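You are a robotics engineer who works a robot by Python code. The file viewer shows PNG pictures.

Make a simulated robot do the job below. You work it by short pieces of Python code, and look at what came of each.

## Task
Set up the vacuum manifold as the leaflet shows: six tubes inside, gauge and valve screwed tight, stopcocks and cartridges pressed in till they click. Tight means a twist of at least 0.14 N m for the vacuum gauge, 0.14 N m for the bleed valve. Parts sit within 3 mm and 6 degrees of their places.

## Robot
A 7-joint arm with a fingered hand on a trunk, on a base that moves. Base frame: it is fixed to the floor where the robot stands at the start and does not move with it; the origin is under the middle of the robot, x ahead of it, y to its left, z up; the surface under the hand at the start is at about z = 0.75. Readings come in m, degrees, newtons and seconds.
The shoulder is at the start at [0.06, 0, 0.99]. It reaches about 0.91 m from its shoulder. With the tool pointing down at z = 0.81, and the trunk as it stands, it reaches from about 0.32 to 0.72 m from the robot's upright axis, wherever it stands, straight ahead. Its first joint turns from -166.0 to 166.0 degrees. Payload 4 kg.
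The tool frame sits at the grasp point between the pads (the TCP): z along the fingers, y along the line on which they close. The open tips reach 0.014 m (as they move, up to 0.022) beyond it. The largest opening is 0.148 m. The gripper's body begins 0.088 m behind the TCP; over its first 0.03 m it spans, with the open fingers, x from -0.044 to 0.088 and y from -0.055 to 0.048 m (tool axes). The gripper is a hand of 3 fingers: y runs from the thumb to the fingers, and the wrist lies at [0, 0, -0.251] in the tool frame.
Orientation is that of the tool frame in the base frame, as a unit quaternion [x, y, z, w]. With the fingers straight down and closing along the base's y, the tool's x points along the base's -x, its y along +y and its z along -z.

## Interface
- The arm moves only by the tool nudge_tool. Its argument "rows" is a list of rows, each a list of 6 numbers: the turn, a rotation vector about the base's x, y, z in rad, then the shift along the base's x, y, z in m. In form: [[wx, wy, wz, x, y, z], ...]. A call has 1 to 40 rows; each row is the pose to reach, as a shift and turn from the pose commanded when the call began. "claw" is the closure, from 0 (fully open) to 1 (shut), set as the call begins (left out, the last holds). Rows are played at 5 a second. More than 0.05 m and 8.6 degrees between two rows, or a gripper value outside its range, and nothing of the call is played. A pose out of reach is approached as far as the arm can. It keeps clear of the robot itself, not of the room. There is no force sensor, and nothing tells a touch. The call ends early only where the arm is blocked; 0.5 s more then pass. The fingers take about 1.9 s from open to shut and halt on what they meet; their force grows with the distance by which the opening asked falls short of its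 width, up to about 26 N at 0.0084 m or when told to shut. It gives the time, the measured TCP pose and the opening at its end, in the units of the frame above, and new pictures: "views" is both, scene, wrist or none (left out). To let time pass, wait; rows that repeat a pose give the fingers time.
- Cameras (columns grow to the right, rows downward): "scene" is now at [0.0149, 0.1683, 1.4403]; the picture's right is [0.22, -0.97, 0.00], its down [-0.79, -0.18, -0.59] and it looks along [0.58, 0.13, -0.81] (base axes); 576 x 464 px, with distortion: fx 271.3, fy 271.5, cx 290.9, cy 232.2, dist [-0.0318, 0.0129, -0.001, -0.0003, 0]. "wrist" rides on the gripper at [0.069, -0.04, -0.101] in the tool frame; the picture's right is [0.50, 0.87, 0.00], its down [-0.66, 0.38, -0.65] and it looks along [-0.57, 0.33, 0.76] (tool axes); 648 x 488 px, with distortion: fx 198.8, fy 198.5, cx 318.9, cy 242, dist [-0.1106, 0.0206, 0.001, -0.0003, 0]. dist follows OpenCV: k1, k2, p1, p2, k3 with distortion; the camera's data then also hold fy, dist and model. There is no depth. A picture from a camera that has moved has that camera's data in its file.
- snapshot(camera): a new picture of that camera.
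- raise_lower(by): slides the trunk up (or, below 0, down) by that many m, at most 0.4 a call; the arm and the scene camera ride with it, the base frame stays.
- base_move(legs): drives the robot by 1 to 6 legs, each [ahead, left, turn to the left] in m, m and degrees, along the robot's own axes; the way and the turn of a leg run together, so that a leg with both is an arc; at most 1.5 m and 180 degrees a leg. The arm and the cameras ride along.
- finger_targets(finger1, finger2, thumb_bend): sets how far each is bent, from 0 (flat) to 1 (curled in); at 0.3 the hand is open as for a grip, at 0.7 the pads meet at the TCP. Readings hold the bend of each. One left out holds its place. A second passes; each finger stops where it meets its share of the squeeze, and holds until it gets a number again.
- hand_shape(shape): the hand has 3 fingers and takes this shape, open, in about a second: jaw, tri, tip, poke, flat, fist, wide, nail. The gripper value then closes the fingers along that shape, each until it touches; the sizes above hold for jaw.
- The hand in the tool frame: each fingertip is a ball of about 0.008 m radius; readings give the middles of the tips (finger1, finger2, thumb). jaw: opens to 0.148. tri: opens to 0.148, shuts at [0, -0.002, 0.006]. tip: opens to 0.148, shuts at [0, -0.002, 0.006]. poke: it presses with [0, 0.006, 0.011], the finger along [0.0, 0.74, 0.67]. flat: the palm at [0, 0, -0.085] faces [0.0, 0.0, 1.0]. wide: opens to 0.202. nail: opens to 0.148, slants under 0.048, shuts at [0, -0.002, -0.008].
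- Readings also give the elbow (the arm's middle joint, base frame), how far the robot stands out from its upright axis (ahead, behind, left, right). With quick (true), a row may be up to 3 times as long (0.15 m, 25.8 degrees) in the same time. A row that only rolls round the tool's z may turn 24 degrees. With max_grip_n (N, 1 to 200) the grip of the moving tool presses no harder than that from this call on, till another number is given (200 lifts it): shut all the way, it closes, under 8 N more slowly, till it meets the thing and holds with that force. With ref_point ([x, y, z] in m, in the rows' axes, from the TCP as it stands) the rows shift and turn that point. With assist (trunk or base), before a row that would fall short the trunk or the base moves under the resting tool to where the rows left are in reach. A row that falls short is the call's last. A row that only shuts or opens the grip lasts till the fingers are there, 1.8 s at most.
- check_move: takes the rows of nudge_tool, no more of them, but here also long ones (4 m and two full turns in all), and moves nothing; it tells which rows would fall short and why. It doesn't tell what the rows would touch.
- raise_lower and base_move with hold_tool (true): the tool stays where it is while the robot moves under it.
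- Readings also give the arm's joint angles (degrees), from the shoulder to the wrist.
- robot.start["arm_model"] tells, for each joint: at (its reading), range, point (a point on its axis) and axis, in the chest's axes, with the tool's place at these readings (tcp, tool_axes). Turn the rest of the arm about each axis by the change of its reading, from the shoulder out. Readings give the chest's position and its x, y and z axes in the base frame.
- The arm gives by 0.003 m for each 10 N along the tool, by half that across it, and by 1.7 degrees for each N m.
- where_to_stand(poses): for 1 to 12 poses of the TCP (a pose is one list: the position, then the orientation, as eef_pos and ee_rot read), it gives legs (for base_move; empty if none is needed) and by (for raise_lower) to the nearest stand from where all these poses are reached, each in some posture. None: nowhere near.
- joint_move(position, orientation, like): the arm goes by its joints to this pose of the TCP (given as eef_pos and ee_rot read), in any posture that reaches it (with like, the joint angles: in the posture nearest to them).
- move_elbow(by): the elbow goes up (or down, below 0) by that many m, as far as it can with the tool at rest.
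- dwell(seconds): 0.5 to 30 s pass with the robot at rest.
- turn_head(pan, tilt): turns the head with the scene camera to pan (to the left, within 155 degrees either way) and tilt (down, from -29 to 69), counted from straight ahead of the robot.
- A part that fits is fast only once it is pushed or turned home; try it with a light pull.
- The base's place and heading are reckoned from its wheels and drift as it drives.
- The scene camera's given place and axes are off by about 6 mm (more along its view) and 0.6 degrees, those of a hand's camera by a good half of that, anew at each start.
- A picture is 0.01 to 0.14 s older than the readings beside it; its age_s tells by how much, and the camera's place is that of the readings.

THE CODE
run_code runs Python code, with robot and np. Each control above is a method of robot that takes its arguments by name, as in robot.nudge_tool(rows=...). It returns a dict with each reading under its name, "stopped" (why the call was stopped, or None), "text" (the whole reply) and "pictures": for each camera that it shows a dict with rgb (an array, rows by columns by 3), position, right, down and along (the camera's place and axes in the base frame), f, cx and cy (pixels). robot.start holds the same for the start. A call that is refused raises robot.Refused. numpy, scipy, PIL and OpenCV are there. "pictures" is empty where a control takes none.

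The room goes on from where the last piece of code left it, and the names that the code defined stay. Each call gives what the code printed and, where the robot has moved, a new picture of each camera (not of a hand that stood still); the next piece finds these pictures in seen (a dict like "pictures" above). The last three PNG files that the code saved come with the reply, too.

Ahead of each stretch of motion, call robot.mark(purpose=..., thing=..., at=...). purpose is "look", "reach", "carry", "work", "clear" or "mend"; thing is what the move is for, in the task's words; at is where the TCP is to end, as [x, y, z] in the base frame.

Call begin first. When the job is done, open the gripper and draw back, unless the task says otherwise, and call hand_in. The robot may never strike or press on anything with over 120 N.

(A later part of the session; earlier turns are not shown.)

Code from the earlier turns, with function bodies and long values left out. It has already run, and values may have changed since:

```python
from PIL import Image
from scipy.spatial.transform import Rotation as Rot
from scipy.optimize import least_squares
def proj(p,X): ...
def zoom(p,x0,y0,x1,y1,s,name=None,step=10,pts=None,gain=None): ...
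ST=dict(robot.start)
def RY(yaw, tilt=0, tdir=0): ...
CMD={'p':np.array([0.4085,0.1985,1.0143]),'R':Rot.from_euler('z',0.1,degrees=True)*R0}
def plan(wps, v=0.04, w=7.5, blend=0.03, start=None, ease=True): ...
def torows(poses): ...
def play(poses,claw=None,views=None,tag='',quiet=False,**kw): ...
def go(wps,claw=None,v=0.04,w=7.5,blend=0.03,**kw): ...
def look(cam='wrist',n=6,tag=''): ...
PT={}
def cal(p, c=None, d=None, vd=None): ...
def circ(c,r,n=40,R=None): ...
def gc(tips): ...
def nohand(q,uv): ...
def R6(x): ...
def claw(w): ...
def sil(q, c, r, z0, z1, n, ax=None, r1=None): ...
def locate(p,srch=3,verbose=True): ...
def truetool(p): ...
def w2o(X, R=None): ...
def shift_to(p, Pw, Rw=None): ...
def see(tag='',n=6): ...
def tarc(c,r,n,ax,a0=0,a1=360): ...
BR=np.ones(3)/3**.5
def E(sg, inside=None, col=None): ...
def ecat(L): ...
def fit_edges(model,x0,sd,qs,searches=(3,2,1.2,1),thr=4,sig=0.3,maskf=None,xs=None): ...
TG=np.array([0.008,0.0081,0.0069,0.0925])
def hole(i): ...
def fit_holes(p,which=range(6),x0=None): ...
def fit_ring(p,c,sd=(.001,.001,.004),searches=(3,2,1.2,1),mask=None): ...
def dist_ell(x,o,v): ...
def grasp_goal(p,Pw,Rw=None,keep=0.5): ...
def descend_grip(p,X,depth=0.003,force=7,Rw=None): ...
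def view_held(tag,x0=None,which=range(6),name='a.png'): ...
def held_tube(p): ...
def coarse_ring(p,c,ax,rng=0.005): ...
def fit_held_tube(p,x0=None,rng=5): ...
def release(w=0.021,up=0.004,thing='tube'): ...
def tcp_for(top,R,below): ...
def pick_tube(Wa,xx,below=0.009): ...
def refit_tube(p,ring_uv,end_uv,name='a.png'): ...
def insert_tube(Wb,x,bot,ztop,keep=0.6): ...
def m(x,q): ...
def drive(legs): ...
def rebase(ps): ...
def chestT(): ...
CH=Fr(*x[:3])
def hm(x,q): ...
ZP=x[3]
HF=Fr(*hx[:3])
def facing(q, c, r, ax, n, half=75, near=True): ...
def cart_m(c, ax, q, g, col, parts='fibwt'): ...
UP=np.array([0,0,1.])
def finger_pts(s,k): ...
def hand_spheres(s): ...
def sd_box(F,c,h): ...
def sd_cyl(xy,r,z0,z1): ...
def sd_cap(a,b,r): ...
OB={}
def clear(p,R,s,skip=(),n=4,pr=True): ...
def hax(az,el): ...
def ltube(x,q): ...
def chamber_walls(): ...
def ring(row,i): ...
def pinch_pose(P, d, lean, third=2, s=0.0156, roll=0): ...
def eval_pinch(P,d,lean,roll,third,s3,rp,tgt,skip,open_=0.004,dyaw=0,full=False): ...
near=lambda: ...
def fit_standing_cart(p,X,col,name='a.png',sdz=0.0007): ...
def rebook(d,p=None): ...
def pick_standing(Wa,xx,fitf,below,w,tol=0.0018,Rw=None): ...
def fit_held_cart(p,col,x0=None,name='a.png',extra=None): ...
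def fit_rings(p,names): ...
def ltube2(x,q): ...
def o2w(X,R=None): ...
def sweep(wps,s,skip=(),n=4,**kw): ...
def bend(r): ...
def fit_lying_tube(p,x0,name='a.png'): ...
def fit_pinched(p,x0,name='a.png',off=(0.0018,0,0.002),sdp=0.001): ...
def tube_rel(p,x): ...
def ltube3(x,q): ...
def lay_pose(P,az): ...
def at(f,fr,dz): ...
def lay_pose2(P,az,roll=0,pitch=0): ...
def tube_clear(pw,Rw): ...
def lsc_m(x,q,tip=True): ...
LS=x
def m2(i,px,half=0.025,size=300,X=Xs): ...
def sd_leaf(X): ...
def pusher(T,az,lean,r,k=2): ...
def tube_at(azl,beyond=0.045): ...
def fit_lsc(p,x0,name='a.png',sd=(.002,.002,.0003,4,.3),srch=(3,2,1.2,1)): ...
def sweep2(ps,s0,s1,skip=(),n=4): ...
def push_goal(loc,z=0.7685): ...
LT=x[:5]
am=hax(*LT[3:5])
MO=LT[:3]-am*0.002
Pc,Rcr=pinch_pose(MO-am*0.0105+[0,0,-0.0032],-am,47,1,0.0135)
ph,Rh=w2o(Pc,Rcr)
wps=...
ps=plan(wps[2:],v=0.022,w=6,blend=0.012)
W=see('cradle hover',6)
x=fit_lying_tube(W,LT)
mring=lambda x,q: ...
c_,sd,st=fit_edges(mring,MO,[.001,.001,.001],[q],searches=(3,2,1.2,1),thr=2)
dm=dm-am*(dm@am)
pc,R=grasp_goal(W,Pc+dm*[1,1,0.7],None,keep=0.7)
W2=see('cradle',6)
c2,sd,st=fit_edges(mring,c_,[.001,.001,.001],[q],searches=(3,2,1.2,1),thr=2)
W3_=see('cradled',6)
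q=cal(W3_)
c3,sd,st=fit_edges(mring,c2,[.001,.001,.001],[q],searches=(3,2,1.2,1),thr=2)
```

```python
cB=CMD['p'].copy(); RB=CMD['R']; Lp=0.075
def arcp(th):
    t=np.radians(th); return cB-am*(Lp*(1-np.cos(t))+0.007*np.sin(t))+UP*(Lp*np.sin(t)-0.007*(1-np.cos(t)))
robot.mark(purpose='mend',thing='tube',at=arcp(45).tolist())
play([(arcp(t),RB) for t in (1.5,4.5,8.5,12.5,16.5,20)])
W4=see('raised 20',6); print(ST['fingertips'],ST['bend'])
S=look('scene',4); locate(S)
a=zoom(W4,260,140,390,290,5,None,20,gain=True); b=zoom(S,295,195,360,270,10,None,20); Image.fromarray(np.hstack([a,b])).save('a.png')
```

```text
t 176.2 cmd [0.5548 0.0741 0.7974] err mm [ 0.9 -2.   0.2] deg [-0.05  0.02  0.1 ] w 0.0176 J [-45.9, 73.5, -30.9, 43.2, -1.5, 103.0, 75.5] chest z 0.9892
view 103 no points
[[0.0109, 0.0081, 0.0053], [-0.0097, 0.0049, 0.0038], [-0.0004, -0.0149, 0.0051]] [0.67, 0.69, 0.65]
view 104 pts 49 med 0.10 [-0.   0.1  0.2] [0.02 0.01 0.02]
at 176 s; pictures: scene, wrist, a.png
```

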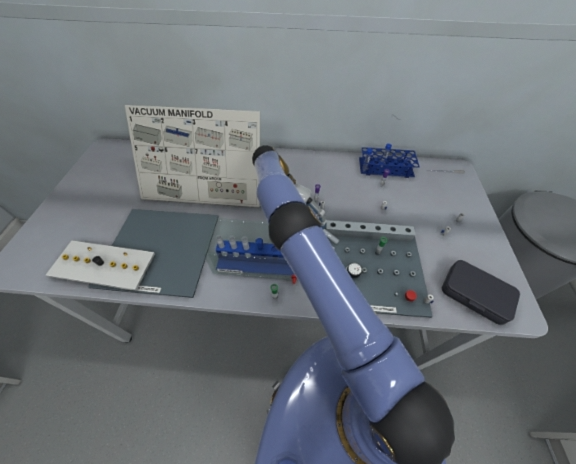

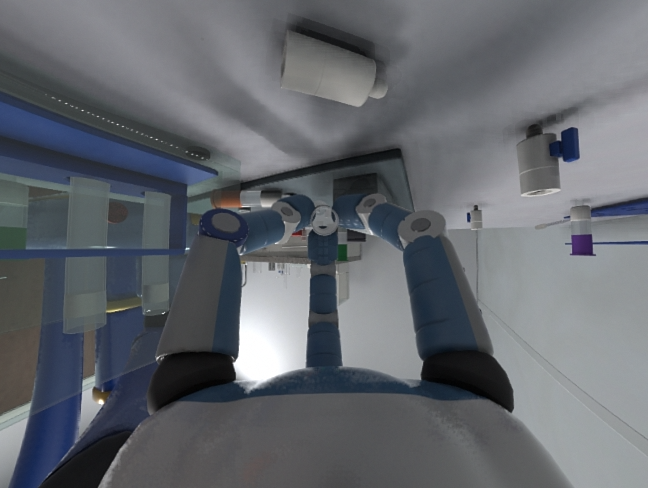

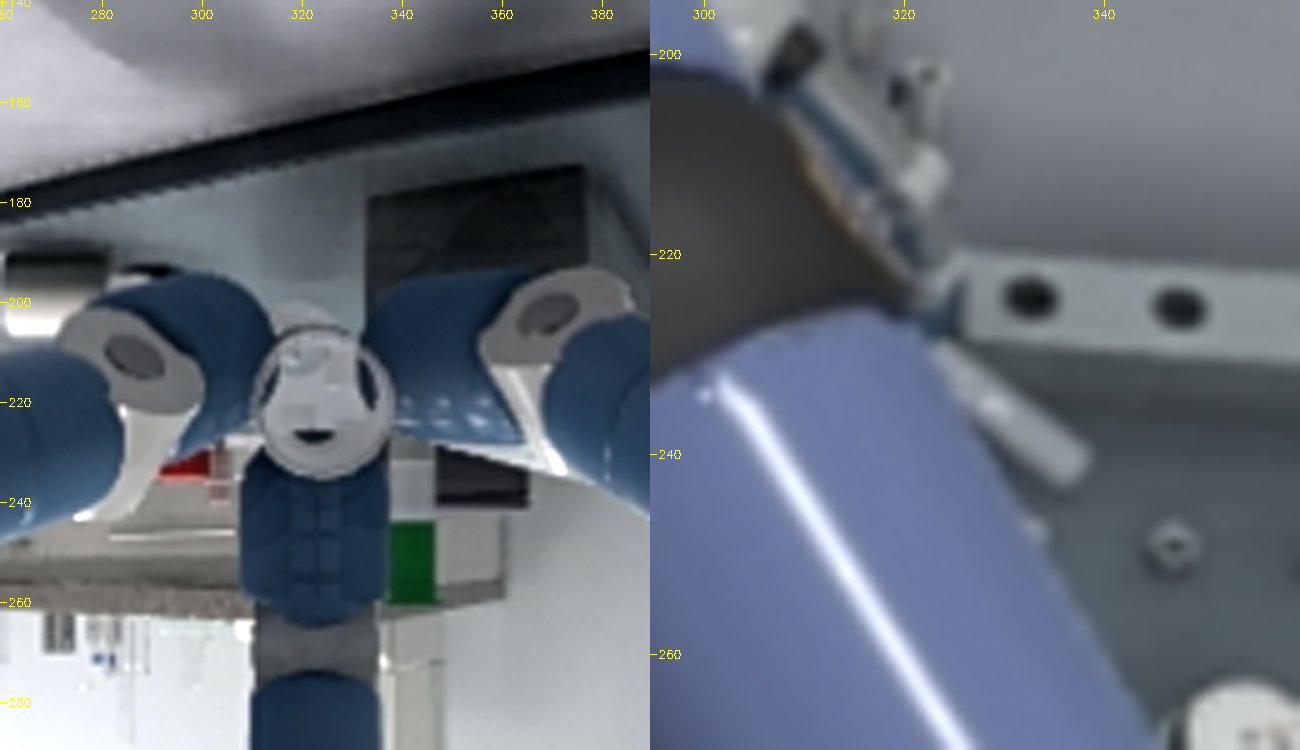

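```python
play([(arcp(t),RB) for t in (22,26,30.5,35,39,42,43.5)])
W5=see('raised 43',6); print(ST['fingertips'],ST['bend'],gc(ST['fingertips']))
S=look('scene',4); locate(S)
a=zoom(W5,260,140,390,290,5,None,20,gain=True); b=zoom(S,295,195,360,270,10,None,20); Image.fromarray(np.hstack([a,b])).save('a.png')
```

```text
t 178.1 cmd [0.5486 0.0567 0.8219] err mm [ 1.1 -2.  -1.4] deg [-0.05  0.02  0.1 ] w 0.0172 J [-47.3, 67.8, -31.8, 51.7, -2.8, 100.0, 74.0] chest z 0.9892
view 105 no points
[[0.0131, 0.0069, 0.005], [-0.0092, 0.0056, 0.0041], [-0.0004, -0.0149, 0.0051]] [0.67, 0.69, 0.65] (array([ 0.00240512, -0.00155707]), np.float64(0.013634605938879895))
view 106 pts 48 med 0.10 [-0.   0.1  0.2] [0.02 0.01 0.02]
at 178 s; pictures: scene, wrist, a.png
```

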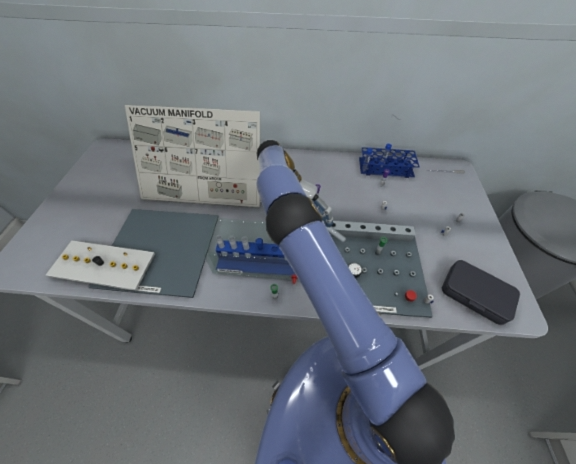

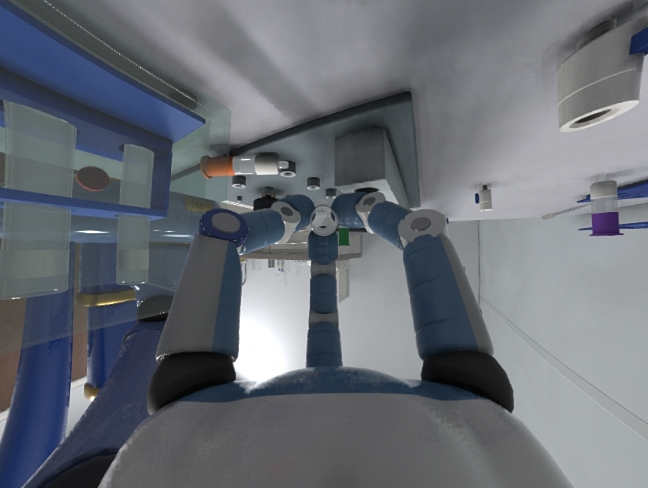

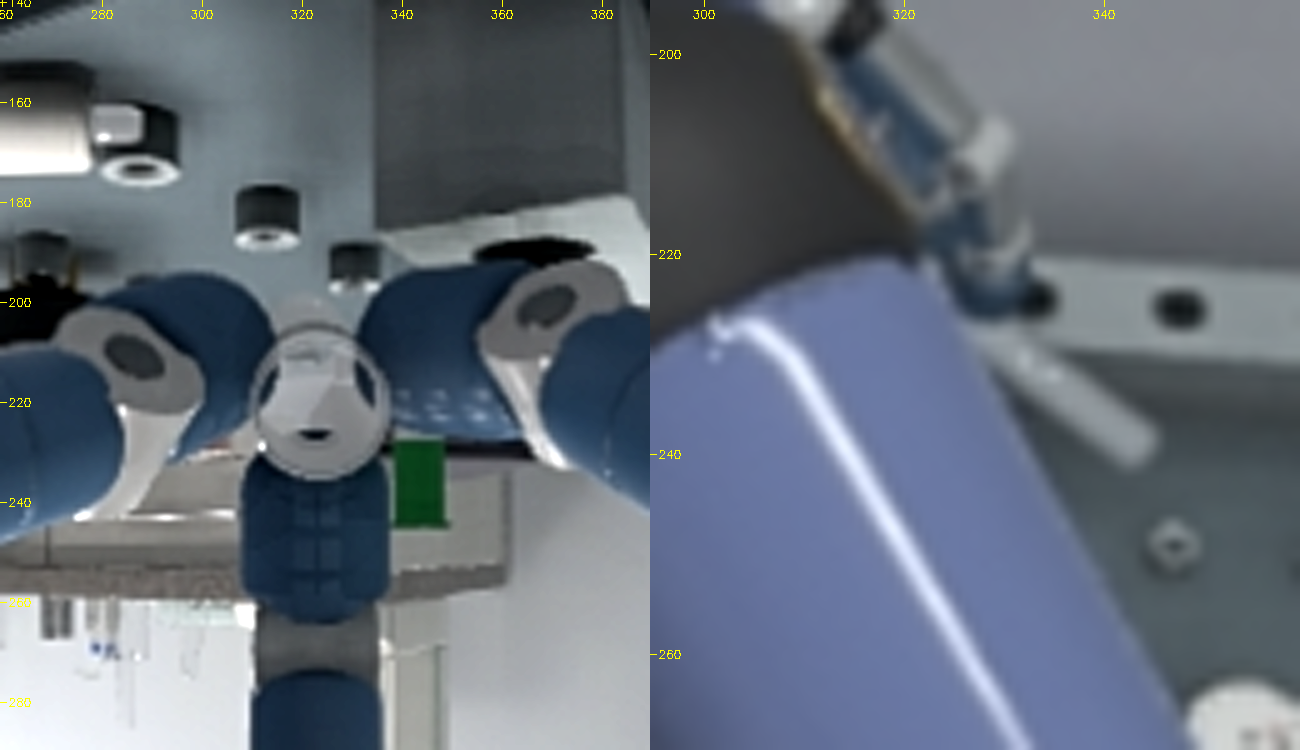

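```python
def tubeG(c,ax,q,ring_=True):
    Ls=[]
    if q['cam']=='wrist':
        Ls+=[E(tarc(c,TG[1],24,ax),c,BR),E(tarc(c,TG[2],24,ax),c,-BR)]
        Ls.append(E(facing(q,c-ax*0.086,0.008,ax,10,60,True),c-ax*0.086,BR))
    else:
        Ls+=[E(s,c-ax*0.06,BR) for s in sil(q,c,0.008,-0.084,-0.04,10,ax)]+[E(facing(q,c-ax*0.088,0.007,ax,4,50,True),c-ax*0.05,BR)]
    return ecat(Ls)
def fit_tube_tool(ps,z0,sd=(.0015,.0015,.001,.05,.05),srch=(2.5,1.5,1.2,1)):
    # z = mouth (tool frame) and the axis' x, y slopes (tool frame)
    tp,tR=truetool(ps[0])
    def wz(z): a=np.array([z[3],z[4],-1.]); return tp+tR.apply(z[:3]),tR.apply(a/np.linalg.norm(a))
    z,s,st=fit_edges(lambda z,q:tubeG(*wz(z),q),z0,sd,[cal(p) for p in ps],searches=srch,thr=2)
    c,ax=wz(z); print('tool',z.round(4),s.round(4),st,'mouth',c.round(4),'axis',ax.round(3),'bottom',(c-ax*0.088).round(4))
    return z,c,ax
tp,tR=truetool(W5); q=cal(W5); qs=cal(S)
def f(z):
    a=np.array([z[3],z[4],-1.]); a/=np.linalg.norm(a); c=tp+tR.apply(z[:3]); ax=tR.apply(a); g=gc(W5['tips'])[0]
    return np.r_[proj(q,c)[0]-[323.6,220.3],proj(q,c-ax*0.086)[0]-[321,206.5],proj(qs,c-ax*0.086)[0]-[343.5,239.0],(z[:2]+z[3:5]*(z[2]-0.005)-g)*700,(z[2]+0.0105)*500]
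r=least_squares(f,[0.006,-0.004,-0.01,0.3,-0.2]); print(r.x.round(4),r.fun.round(1))
zt,c,ax=fit_tube_tool([W5,S],r.x)
a=zoom(W5,285,175,360,250,10,None,20,gain=True,pts=proj(q,tubeG(c,ax,q)[0])); b=zoom(S,305,195,360,270,10,None,20,pts=proj(qs,tubeG(c,ax,qs)[0])); Image.fromarray(np.hstack([a,b])).save('a.png')
print('misalignment',np.degrees(np.arctan(np.hypot(*zt[3:]))))
```

```text
[ 0.0099 -0.0051 -0.0098  0.4243 -0.2331] [-0.1  0.3  0.   0.2 -0.3  0.1  0.8 -0.   0.3]
tool [ 0.0089 -0.0047 -0.0095  0.4176 -0.2275] [0.0002 0.0001 0.0003 0.0024 0.0021] [(50, 0.26), (22, 0.37)] mouth [0.5523 0.0667 0.8195] axis [0.329 0.895 0.301] bottom [ 0.5234 -0.0121  0.793 ]
misalignment 25.43301685155966
at 178 s; pictures: a.png
```

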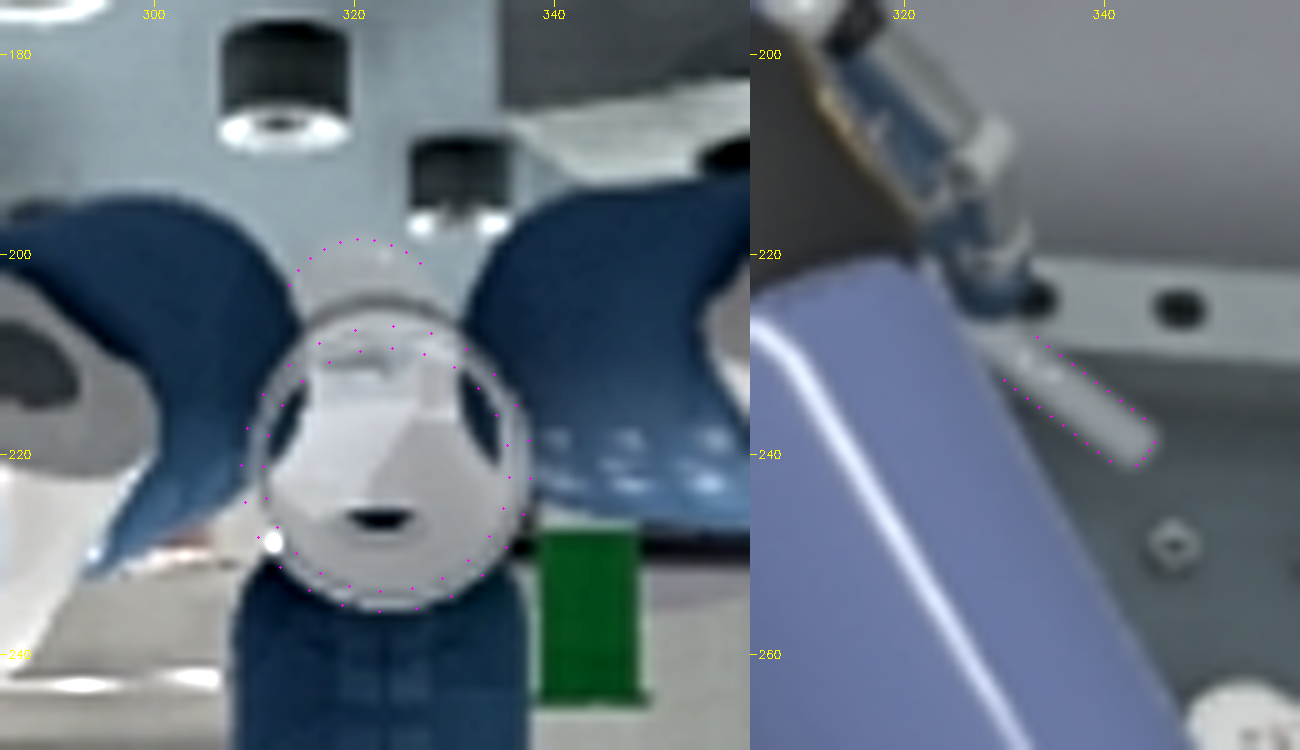

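```python
print(CH.c,CH.yaw,HF.c,HF.yaw,[hole(i).round(4) for i in (3,4,5)])
print({k:v.round(4) for k,v in PT.items() if k.startswith('rim')})
OBin={}
for nm,c_,h_ in (('wF',[-0.0565,0,0.8],[0.004,0.135,0.0625]),('wB',[0.0565,0,0.8],[0.004,0.135,0.0625]),('wR',[0,-0.131,0.8],[0.0605,0.004,0.0625]),('wL',[0,0.131,0.8],[0.0605,0.004,0.0625])): OBin[nm]=sd_box(CH,np.array(c_),np.array(h_))
for i in (1,2,3,5,6): OBin['t%d'%i]=sd_cyl(hole(i)[:2],0.0095,0.76,0.8565)
OBin['knob']=sd_cyl(HF.c[:2],0.009,0.76,0.857)
def clear_in(p,R,s,n=4):
    S_,N=hand_spheres([s]*3 if np.isscalar(s) else s); X=R.apply(S_[:,:3])+p; out=[]
    for k,f in OBin.items():
        d=f(X)-S_[:,3]; i=d.argmin(); out.append((round(float(d[i])*1000,1),k,str(N[i])))
    return sorted(out)[:n]
H=hole(4)
def ins_pose(z,az,mouth):
    a=np.array([z[3],z[4],-1.]); a/=np.linalg.norm(a); f2=np.array([np.cos(np.radians(150)),np.sin(np.radians(150)),0])
    R=Rot.align_vectors([UP,hax(az,0)],[a,f2],weights=[np.inf,1])[0]; return np.array(mouth)-R.apply(z[:3]),R
for az in (233,240,246,252):
    for zm in (0.866,0.861):
        p,R=ins_pose(zt,az,[*H[:2],zm]); print(az,zm,clear_in(p,R,[0.015,0.011,0.015],3),'| open',clear_in(p,R,0.019,3))
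```

```text
[0.4250571  0.21455067 0.        ] 8.446641931560588 [0.4250339  0.21502615 0.        ] 8.407141197119484 [array([0.4192, 0.2546, 0.8153]), array([0.4309, 0.1755, 0.8153]), array([0.436 , 0.1405, 0.8153])]
{'rimBLo': array([0.463 , 0.3567, 0.8638])}
233 0.866 [(1.1, 'wF', 'f2mid'), (6.4, 't5', 'f2tip'), (10.0, 'knob', 'thtip')] | open [(-3.2, 'wF', 'f2mid'), (7.0, 't5', 'f2tip'), (7.1, 'knob', 'thtip')]
233 0.861 [(-2.4, 'wF', 'f2mid'), (6.4, 't5', 'f2tip'), (9.7, 'knob', 'thtip')] | open [(-6.5, 'wF', 'f2mid'), (7.0, 'knob', 'thtip'), (7.0, 't5', 'f2tip')]
240 0.866 [(3.1, 't5', 'f2tip'), (5.0, 'wF', 'f2mid'), (11.7, 'knob', 'thtip')] | open [(1.3, 'wF', 'f2mid'), (3.5, 't5', 'f2tip'), (9.0, 'knob', 'thtip')]
240 0.861 [(2.6, 'wF', 'f2mid'), (3.1, 't5', 'f2tip'), (11.6, 'knob', 'thtip')] | open [(-1.4, 'wF', 'f2mid'), (3.5, 't5', 'f2tip'), (9.0, 'knob', 'thtip')]
246 0.866 [(-0.1, 't5', 'f2tip'), (9.5, 'wF', 'f2mid'), (13.1, 'knob', 'thtip')] | open [(0.4, 't5', 'f2tip'), (6.0, 'wF', 'f2mid'), (10.6, 'knob', 'thtip')]
246 0.861 [(-0.1, 't5', 'f2tip'), (7.6, 'wF', 'f2mid'), (13.1, 'knob', 'thtip')] | open [(0.4, 't5', 'f2tip'), (4.1, 'wF', 'f2mid'), (10.6, 'knob', 'thtip')]
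252 0.866 [(-3.5, 't5', 'f2tip'), (14.4, 'knob', 'thtip'), (14.6, 't6', 'f2mid')] | open [(-2.9, 't5', 'f2tip'), (11.6, 'wF', 'f2mid'), (12.2, 'knob', 'thtip')]
252 0.861 [(-3.5, 't5', 'f2tip'), (12.9, 't6', 'f2mid'), (13.1, 'wF', 'f2mid')] | open [(-2.9, 't5', 'f2tip'), (10.2, 'wF', 'f2mid'), (11.8, 't6', 'f2mid')]
at 178 s; pictures: none, as the robot has not moved
```

```python
ph,Rh=w2o(*ins_pose(zt,241,[0.468,0.035,0.967])); c=CMD['p'].copy()
robot.mark(purpose='carry',thing='tube',at=ph.tolist())
half=lambda f:Rot.from_rotvec((Rh*CMD['R'].inv()).as_rotvec()*f)*CMD['R']
wps=[(c+[-0.004,-0.003,0.025],half(0.1)),(c+[-0.04,-0.02,0.09],half(0.6)),(ph,Rh)]
ps=plan(wps,v=0.02,w=5,blend=0.015); sweep2(ps,0.015,0.015,skip=('t6',))
at_=np.array([zt[3],zt[4],-1.]); at_/=np.linalg.norm(at_)
def tclear(p_,R_):
    pw,Rw=o2w(p_,R_); X=pw+Rw.apply(zt[:3]-np.linspace(0.004,0.082,12)[:,None]*at_); return sorted([(round(float(f(X).min()-0.008)*1000),k) for k,f in OB.items() if k!='t6'])[0]
print([tclear(*p_) for p_ in ps]); print(robot.check_move(rows=torows(ps))['text'][:60])
play(ps)
W=see('upright tube',6); print(ST['fingertips'],gc(ST['fingertips'])); S=look('scene',6); locate(S)
def show_held(W,S,c,ax):
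    q=cal(W); a=zoom(W,285,175,360,250,10,None,20,gain=True,pts=proj(q,np.r_[tubeG(c,ax,q)[0],circ(H,0.0094)])); qs=cal(S); uv=proj(qs,c-ax*0.05)[0].astype(int); b=zoom(S,uv[0]-25,uv[1]-37,uv[0]+25,uv[1]+38,10,None,20,pts=proj(qs,np.r_[tubeG(c,ax,qs)[0],circ(H,0.0094)])); Image.fromarray(np.hstack([a,b])).save('a.png')
zt,c,ax=fit_tube_tool([W],zt,sd=(.001,.001,.0005,.03,.03)); show_held(W,S,c,ax)
```

```text
16 [(4.8, 'chamber', 'thmid', 2), (12.9, 'block', 'f1tip', 0), (34.4, 'o1', 'cam', 0), (47.0, 'tray', 'f1tip', 0)]
[(19, 'block'), (30, 'block'), (38, 'block'), (38, 'chamber'), (38, 'chamber'), (41, 'chamber'), (46, 'chamber'), (51, 'chamber'), (55, 'chamber'), (58, 'chamber'), (58, 'chamber'), (56, 'chamber'), (53, 'chamber'), (50, 'chamber'), (47, 'chamber'), (46, 'chamber')]
every row is in reach
fingertips at the last pose, as now be
t 181.7 cmd [0.4667 0.0317 0.9541] err mm [ 2.  -1.2 -0.5] deg [-0.09  0.05 -0.07] w 0.0177 J [-42.1, -0.1, -31.2, 123.0, 27.8, 43.3, 51.7] chest z 0.9892
view 107 pts 5 med 0.17 [1.  0.8 0.9] [ 0.06 -0.03 -0.  ]
[[0.0131, 0.0069, 0.005], [-0.0113, 0.0068, 0.0048], [0.0004, -0.0138, 0.004]] (array([0.00092757, 0.00012221]), np.float64(0.013932206154838526))
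view 108 pts 48 med 0.09 [-0.   0.   0.2] [0.02 0.   0.02]
tool [ 0.0082 -0.0046 -0.0093  0.3841 -0.2144] [0.0002 0.0002 0.0004 0.0034 0.0117] [(27, 0.29)] mouth [0.4696 0.0338 0.9659] axis [-0.017 -0.022  1.   ] bottom [0.4711 0.0357 0.8779]
at 182 s; pictures: scene, wrist, a.png
```

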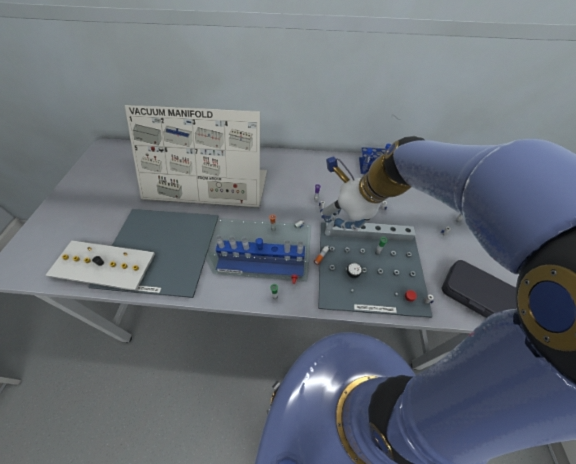

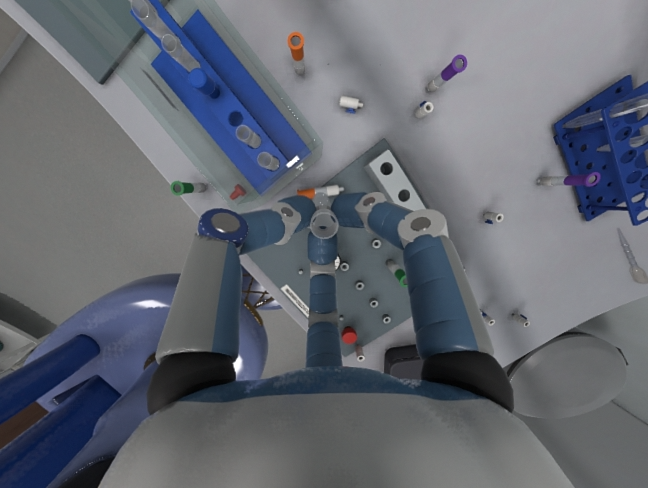

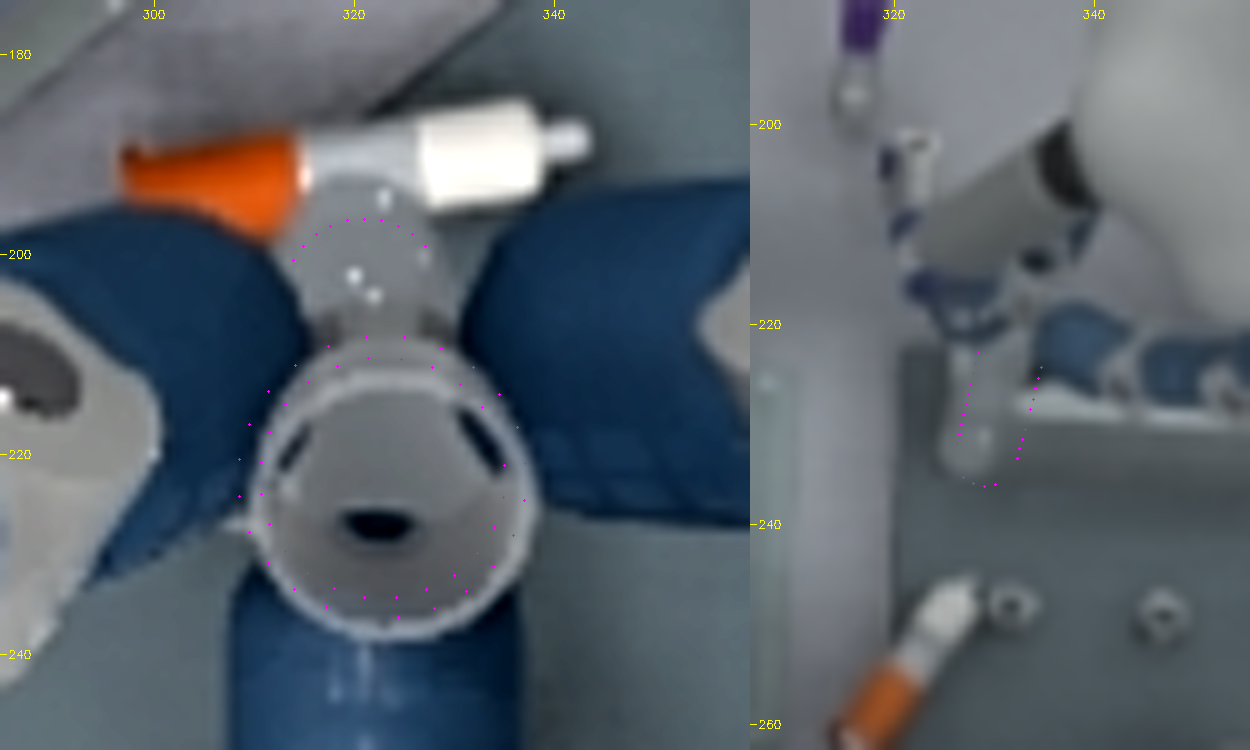

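```python
def init_tube(W,ring_uv,bot_uv,zm=-0.0095):
    tp,tR=truetool(W); q=cal(W)
    def f(z):
        a=np.array([z[3],z[4],-1.]); a/=np.linalg.norm(a); c=tp+tR.apply(z[:3]); ax=tR.apply(a)
        return np.r_[proj(q,c)[0]-ring_uv,proj(q,c-ax*0.086)[0]-bot_uv,(z[2]-zm)*2000]
    return least_squares(f,zt).x
z0=init_tube(W,[324.2,224.7],[321.2,199.8]); print(z0)
zt,c,ax=fit_tube_tool([W,S],z0,sd=(.001,.001,.001,.03,.03),srch=(1.2,1,1)); show_held(W,S,c,ax); print(np.degrees(np.arctan(np.hypot(*zt[3:]))))
for az in (233,237,241):
    for zm in (0.864,0.86):
        p,R=ins_pose(zt,az,[*H[:2],zm]); print(az,zm,clear_in(p,R,0.014,3),'| open',clear_in(p,R,0.019,3))
```

```text
[ 0.00743731 -0.00314485 -0.0095      0.31652969 -0.16768932]
tool [ 0.0074 -0.0034 -0.0102  0.3017 -0.1597] [0.0002 0.0001 0.0003 0.0035 0.0039] [(49, 0.13), (12, 0.13)] mouth [0.4693 0.0321 0.9661] axis [-0.053 -0.099  0.994] bottom [0.474  0.0408 0.8787]
18.847567298283217
233 0.864 [(3.9, 'wF', 'f2mid'), (7.0, 't5', 'f2tip'), (9.0, 'knob', 'thtip')] | open [(1.5, 'wF', 'f2mid'), (5.5, 'knob', 'thtip'), (7.3, 't5', 'f2tip')]
233 0.86 [(1.5, 'wF', 'f2mid'), (7.0, 't5', 'f2tip'), (8.2, 'knob', 'thtip')] | open [(-1.1, 'wF', 'f2mid'), (5.1, 'knob', 'thtip'), (7.3, 't5', 'f2tip')]
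237 0.864 [(5.0, 't5', 'f2tip'), (6.1, 'wF', 'f2mid'), (10.0, 'knob', 'thtip')] | open [(3.8, 'wF', 'f2mid'), (5.4, 't5', 'f2tip'), (6.8, 'knob', 'thtip')]
237 0.86 [(4.0, 'wF', 'f2mid'), (5.0, 't5', 'f2tip'), (9.4, 'knob', 'thtip')] | open [(1.5, 'wF', 'f2mid'), (5.4, 't5', 'f2tip'), (6.6, 'knob', 'thtip')]
241 0.864 [(3.0, 't5', 'f2tip'), (8.6, 'wF', 'f2mid'), (11.0, 'knob', 'thtip')] | open [(3.3, 't5', 'f2tip'), (6.3, 'wF', 'f2mid'), (8.1, 'knob', 'thtip')]
241 0.86 [(3.0, 't5', 'f2tip'), (6.4, 'wF', 'f2mid'), (10.6, 'knob', 'thtip')] | open [(3.3, 't5', 'f2tip'), (4.4, 'wF', 'f2mid'), (8.1, 'knob', 'thtip')]
at 182 s; pictures: a.png
```

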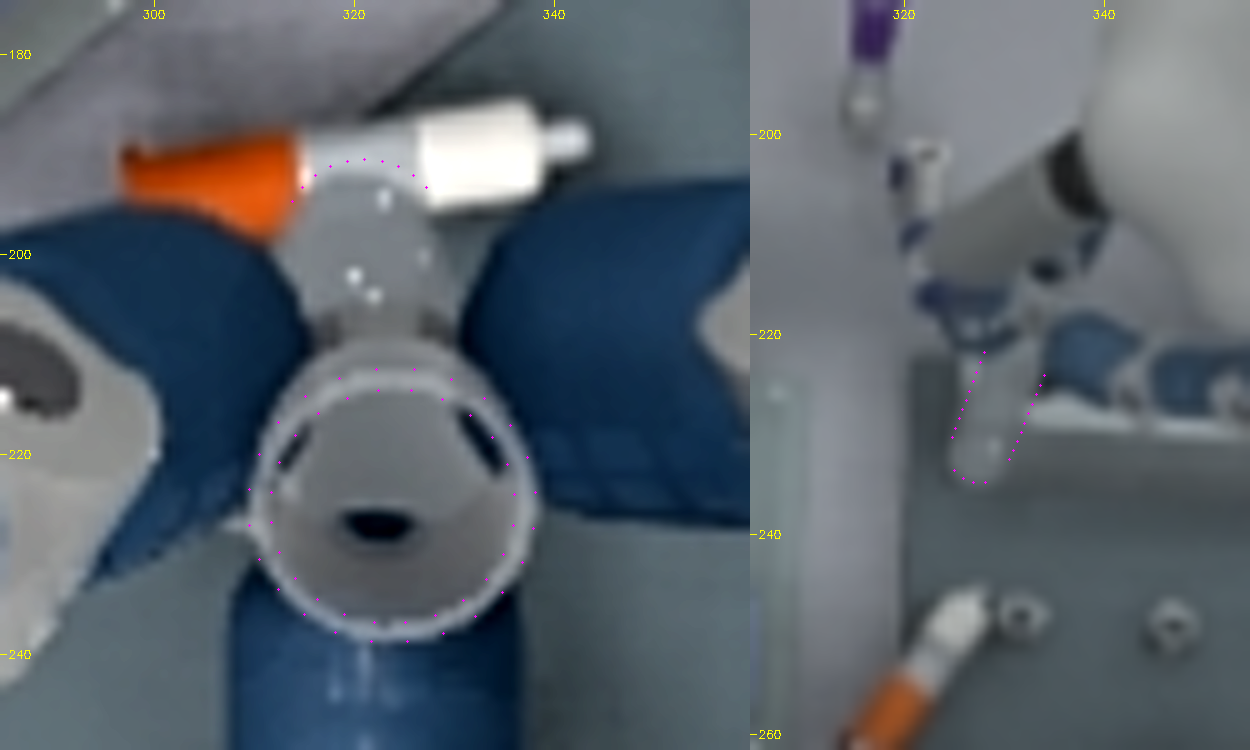

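```python
def tube_goal(W,z,mouth,az=238,keep=0.5):
    Pw,Rw=ins_pose(z,az,mouth); pc,R=shift_to(W,Pw,Rw); err=w2o(truetool(W)[0])-W['cmd'][0]; err[2]=0; return pc+err*(1-keep),R
zp=zt.copy(); zp[3:]*=0.93; zp[:2]*=0.95
p1,R1=tube_goal(W,zp,[*H[:2],0.967]); p2,_=tube_goal(W,zp,[*H[:2],0.919])
robot.mark(purpose='carry',thing='tube',at=(p2-[0,0,0.058]).tolist())
go([(p1,R1),(p2,R1,0.014)],v=0.025,blend=0.012)
W=see('over hole 4',6); print(ST['fingertips'],gc(ST['fingertips'])); S=look('scene',6); locate(S)
z_,c,ax=fit_tube_tool([W],zp,sd=(.001,.001,.0005,.03,.03),srch=(2,1.2,1)); show_held(W,S,c,ax); print(H); fit_holes(W,[3,4,5,2])
```

```text
t 184.4 cmd [0.4288 0.1737 0.9076] err mm [ 1.1 -1.7  0.6] deg [ 0.23 -0.14  0.03] w 0.018 J [-53.9, 10.7, -17.2, 117.3, 14.9, 36.3, 88.8] chest z 0.9892
view 109 pts 5 med 0.25 [ 1.1 -0.3 -0.4] [ 0.   -0.06 -0.02]
[[0.0117, 0.0074, 0.0043], [-0.0113, 0.0068, 0.0048], [0.0004, -0.0138, 0.004]] (array([ 0.00038999, -0.00018311]), np.float64(0.013616893572614704))
view 110 pts 47 med 0.10 [-0.1  0.   0.3] [0.02 0.   0.02]
tool [ 0.0064 -0.0031 -0.0103  0.28   -0.1526] [0.0002 0.0001 0.0003 0.002  0.0021] [(57, 0.23)] mouth [0.4307 0.1748 0.9195] axis [-0.005 -0.003  1.   ] bottom [0.4312 0.1751 0.8315]
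[0.43088216 0.17545598 0.8152632 ]
holes [0.4246 0.2142 8.5453 0.8154] [(28, 0.19)]
at 184 s; pictures: scene, wrist, a.png
```

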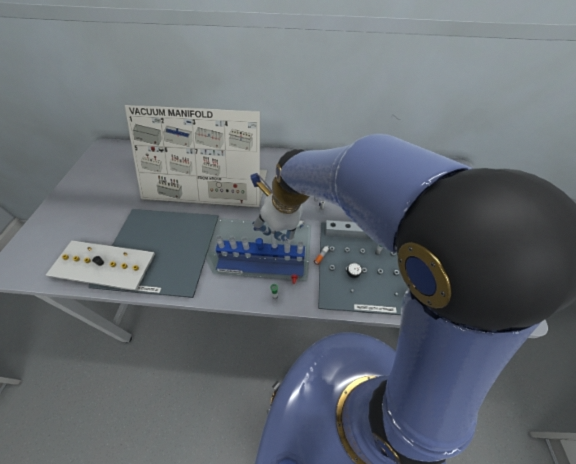

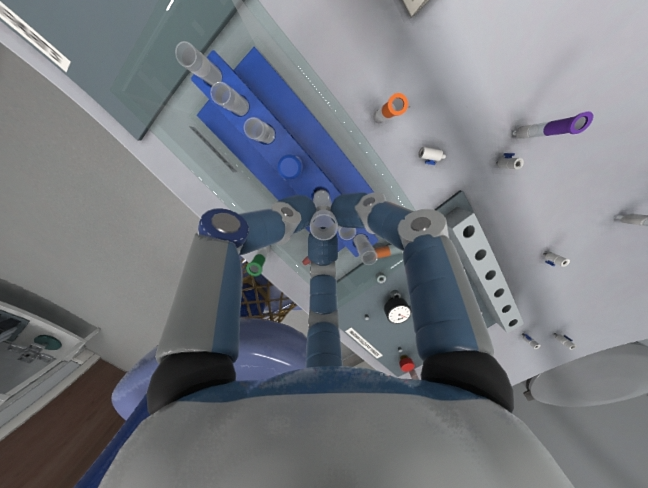

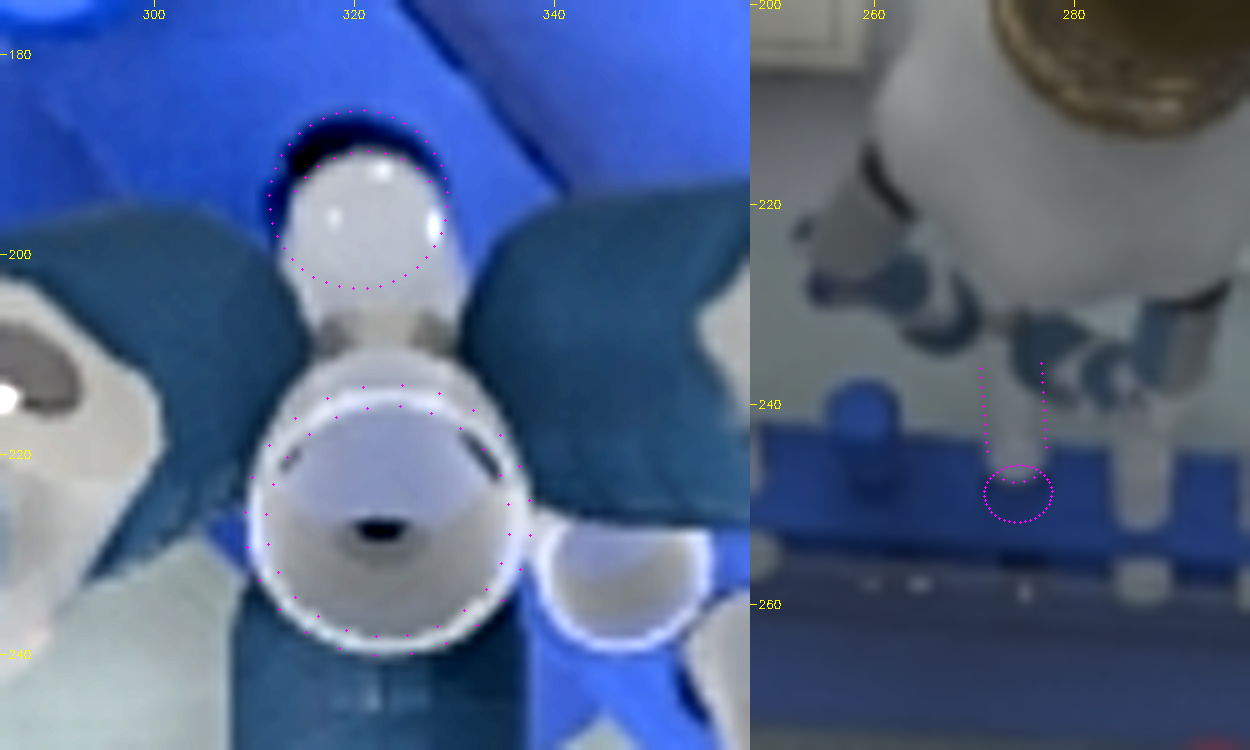

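```python
zt=z_; H4=np.array([0.4305,0.1747,ZP]); zp=zt.copy(); zp[3:]*=0.97
p1,R1=tube_goal(W,zp,[*H4[:2],0.905],keep=0.7); 
go([(p1,R1,0.006),(p1-[0,0,0.022],R1,0.008)],v=0.008,blend=0.002)
W=see('in hole 4',6); print(ST['fingertips'],gc(ST['fingertips'])); S=look('scene',6); locate(S)
z_,c,ax=fit_tube_tool([W],zp,sd=(.001,.001,.0005,.03,.03),srch=(2,1.2,1)); show_held(W,S,c,ax)
```

```text
t 186.1 cmd [0.4289 0.1733 0.8712] err mm [1.4 0.2 0.9] deg [ 0.1   0.19 -0.05] w 0.018 J [-55.2, 15.1, -19.2, 118.9, 20.0, 32.3, 83.8] chest z 0.9905
view 111 pts 3 med 0.16 [0.6 0.8 0.1] [ 0.04 -0.02  0.02]
[[0.0117, 0.0074, 0.0043], [-0.0115, 0.006, 0.0038], [0.0004, -0.0138, 0.004]] (array([ 0.00051953, -0.00025215]), np.float64(0.013548373982803232))
view 112 pts 45 med 0.10 [-0.   0.   0.3] [0.01 0.01 0.03]
tool [ 0.0061 -0.003  -0.0102  0.2961 -0.1499] [0.0002 0.0001 0.0003 0.0021 0.0022] [(57, 0.16)] mouth [0.4315 0.175  0.8835] axis [0.023 0.014 1.   ] bottom [0.4295 0.1738 0.7955]
at 186 s; pictures: scene, wrist, a.png
```

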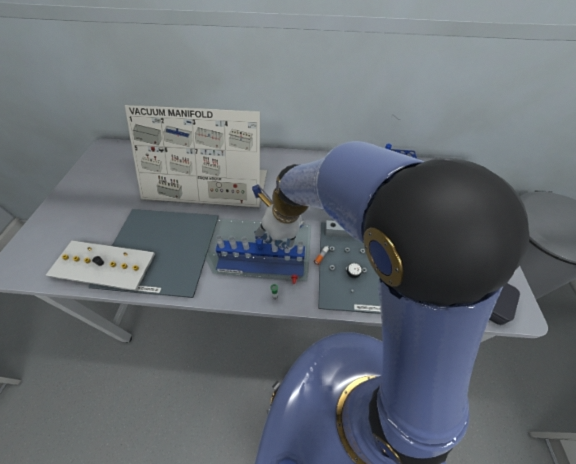

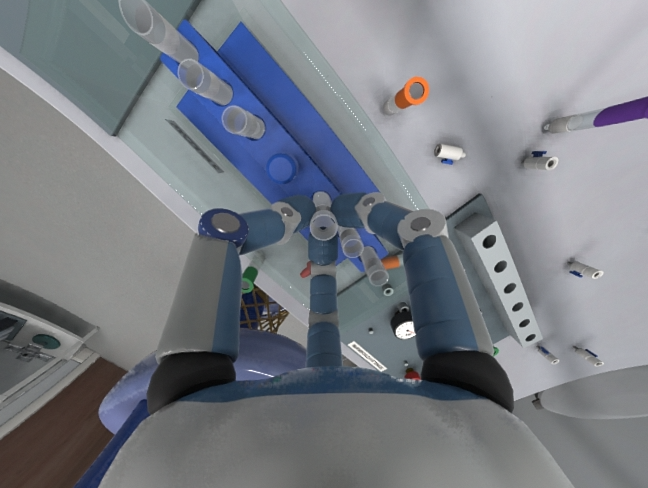

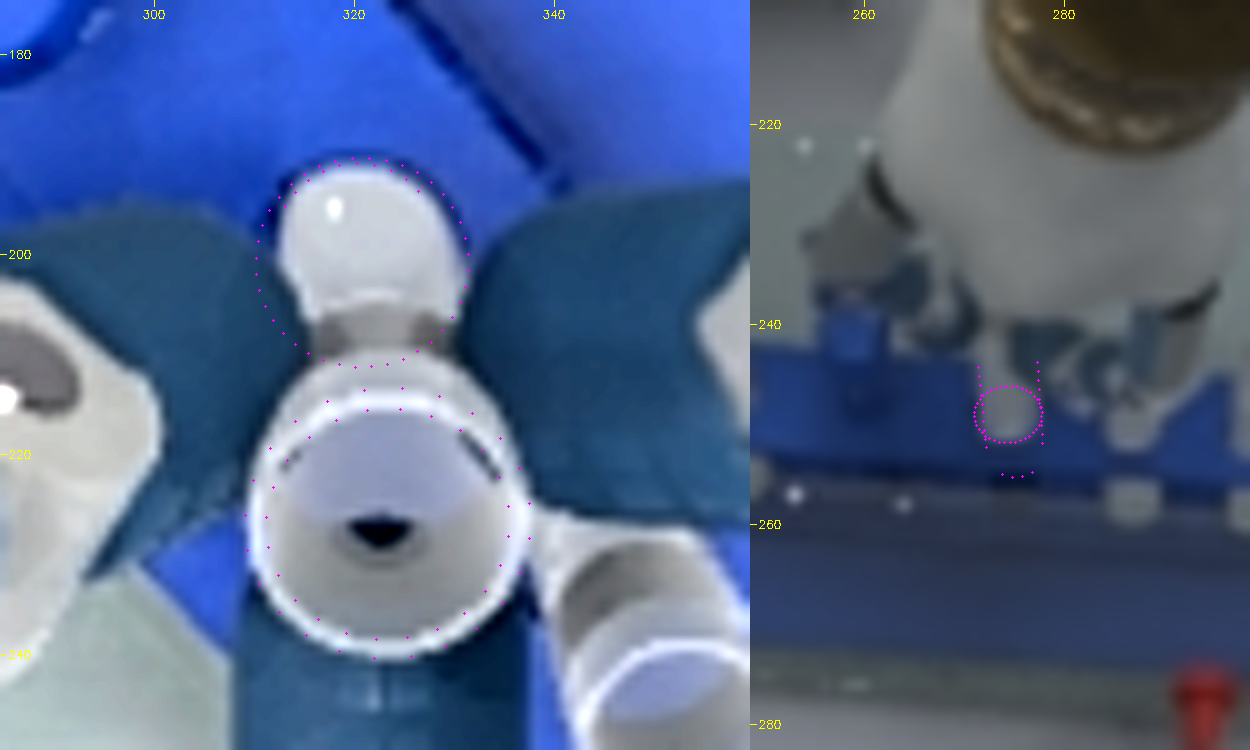

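```python
c0=CMD['p'].copy()
go([(c0+[-0.0006,-0.0002,-0.0225],CMD['R'])],v=0.007)
W=see('tube down',4); print(ST['fingertips']); z_,c,ax=fit_tube_tool([W],zp,sd=(.001,.001,.001,.01,.01),srch=(2,1.2,1)); print(clear_in(*truetool(W),0.019))
S=look('scene',4); locate(S); show_held(W,S,c,ax)
```

```text
t 187.4 cmd [0.4283 0.1731 0.8487] err mm [ 2.1 -1.1  1.2] deg [ 0.1   0.19 -0.05] w 0.0178 J [-53.6, 17.4, -17.5, 120.4, 22.7, 28.7, 81.0] chest z 0.9905
view 113 pts 6 med 0.24 [0.6 0.9 0.3] [0.09 0.01 0.06]
[[0.0117, 0.0074, 0.0043], [-0.0115, 0.006, 0.0038], [0.0004, -0.0138, 0.004]]
tool [ 0.0059 -0.0029 -0.0103  0.2671 -0.1462] [0.0002 0.0001 0.0003 0.0022 0.0034] [(51, 0.15)] mouth [0.4309 0.1743 0.8611] axis [ 0.002 -0.     1.   ] bottom [0.4307 0.1743 0.7731]
[(4.1, 't5', 'f2tip'), (5.1, 'wF', 'f2mid'), (6.9, 'knob', 'thtip'), (12.7, 'wB', 'f1tip')]
view 114 pts 44 med 0.10 [0.  0.1 0.2] [0.01 0.   0.03]
at 187 s; pictures: scene, wrist, a.png
```

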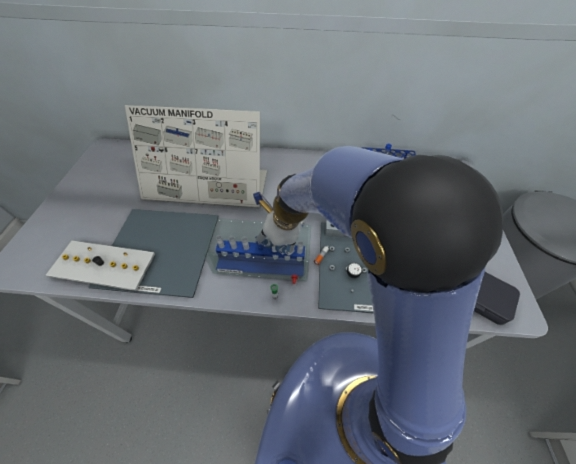

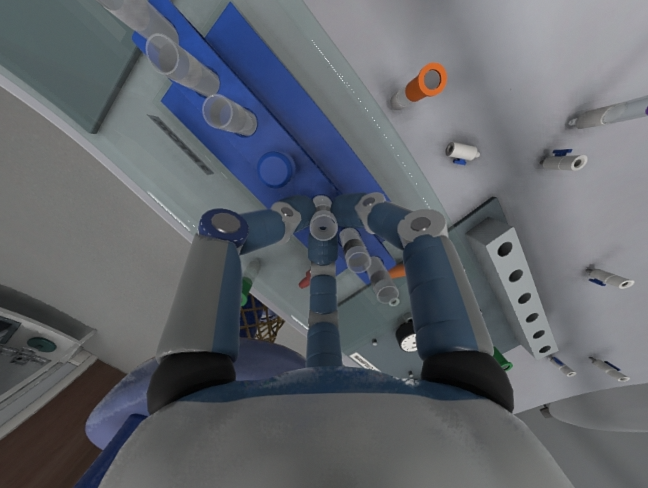

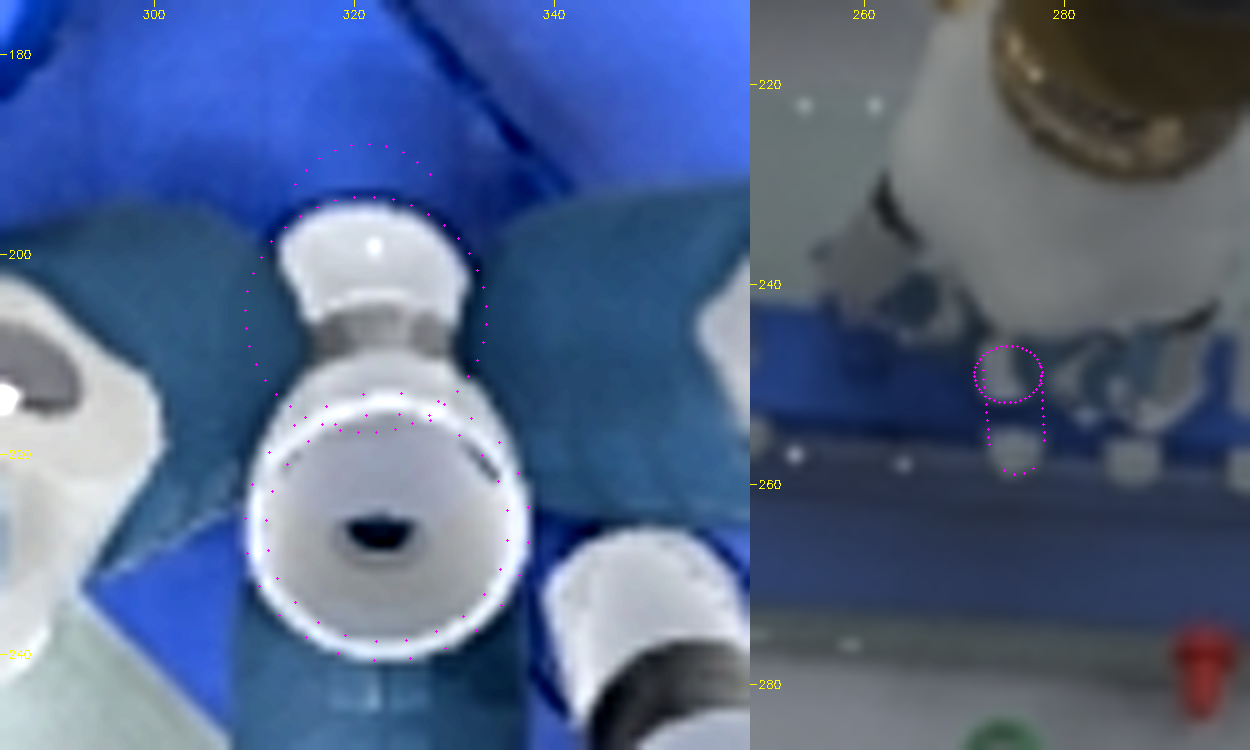

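```python
c0=CMD['p'].copy(); R0c=CMD['R']
robot.mark(purpose='clear',thing='tube',at=(c0+[0,0,0.075]).tolist())
play([(c0-[0,0,0.0015],R0c)]*3,claw=claw(0.0215),quiet=True)
go([(c0+[0,0,0.02],R0c,0.008),(c0+[0,0.015,0.075],RY(-150,5,60))],v=0.02,blend=0.008)
W=see('six tubes',6); S=look('scene',6); locate(S); q=cal(W); pts=[]
for i in range(1,7):
    c=coarse_ring(W,hole(i)+[0,0,0.0405],UP,0.003); c,st=fit_ring(W,c,(.002,.002,.002),(1.2,1),mask=nohand); print(i,((c-hole(i))*1000).round(1),st); pts.append(circ(c,0.008,20))
zoom(W,150,40,450,320,4,'a.png',20,pts=proj(q,np.concatenate(pts))); zoom(S,205,205,320,290,9,'b.png',20)
```

```text
t 190.0 cmd [0.4283 0.1881 0.9237] err mm [-0.7 -0.9  0.1] deg [ 0.1   0.13 -0.06] w 0.0212 J [-59.3, 18.4, -21.3, 101.7, 10.2, 56.9, 93.8] chest z 0.9905
view 115 pts 4 med 0.24 [ 1.   0.3 -0. ] [-0.01 -0.04  0.02]
view 116 pts 42 med 0.10 [-0.1  0.1  0.2] [0.03 0.01 0.01]
1 [-1.3 -0.  39.8] [(47, 0.14)]
2 [-1.6 -0.5 40.3] [(47, 0.12)]
3 [-1.  -0.1 39.4] [(47, 0.12)]
4 [-1.1  2.8 39.5] [(11, 0.18)]
5 [ 0.5  2.5 40.5] [(0, None)]
6 [ 0.7  0.  41. ] [(19, 0.33)]
at 190 s; pictures: scene, wrist, a.png, b.png
```

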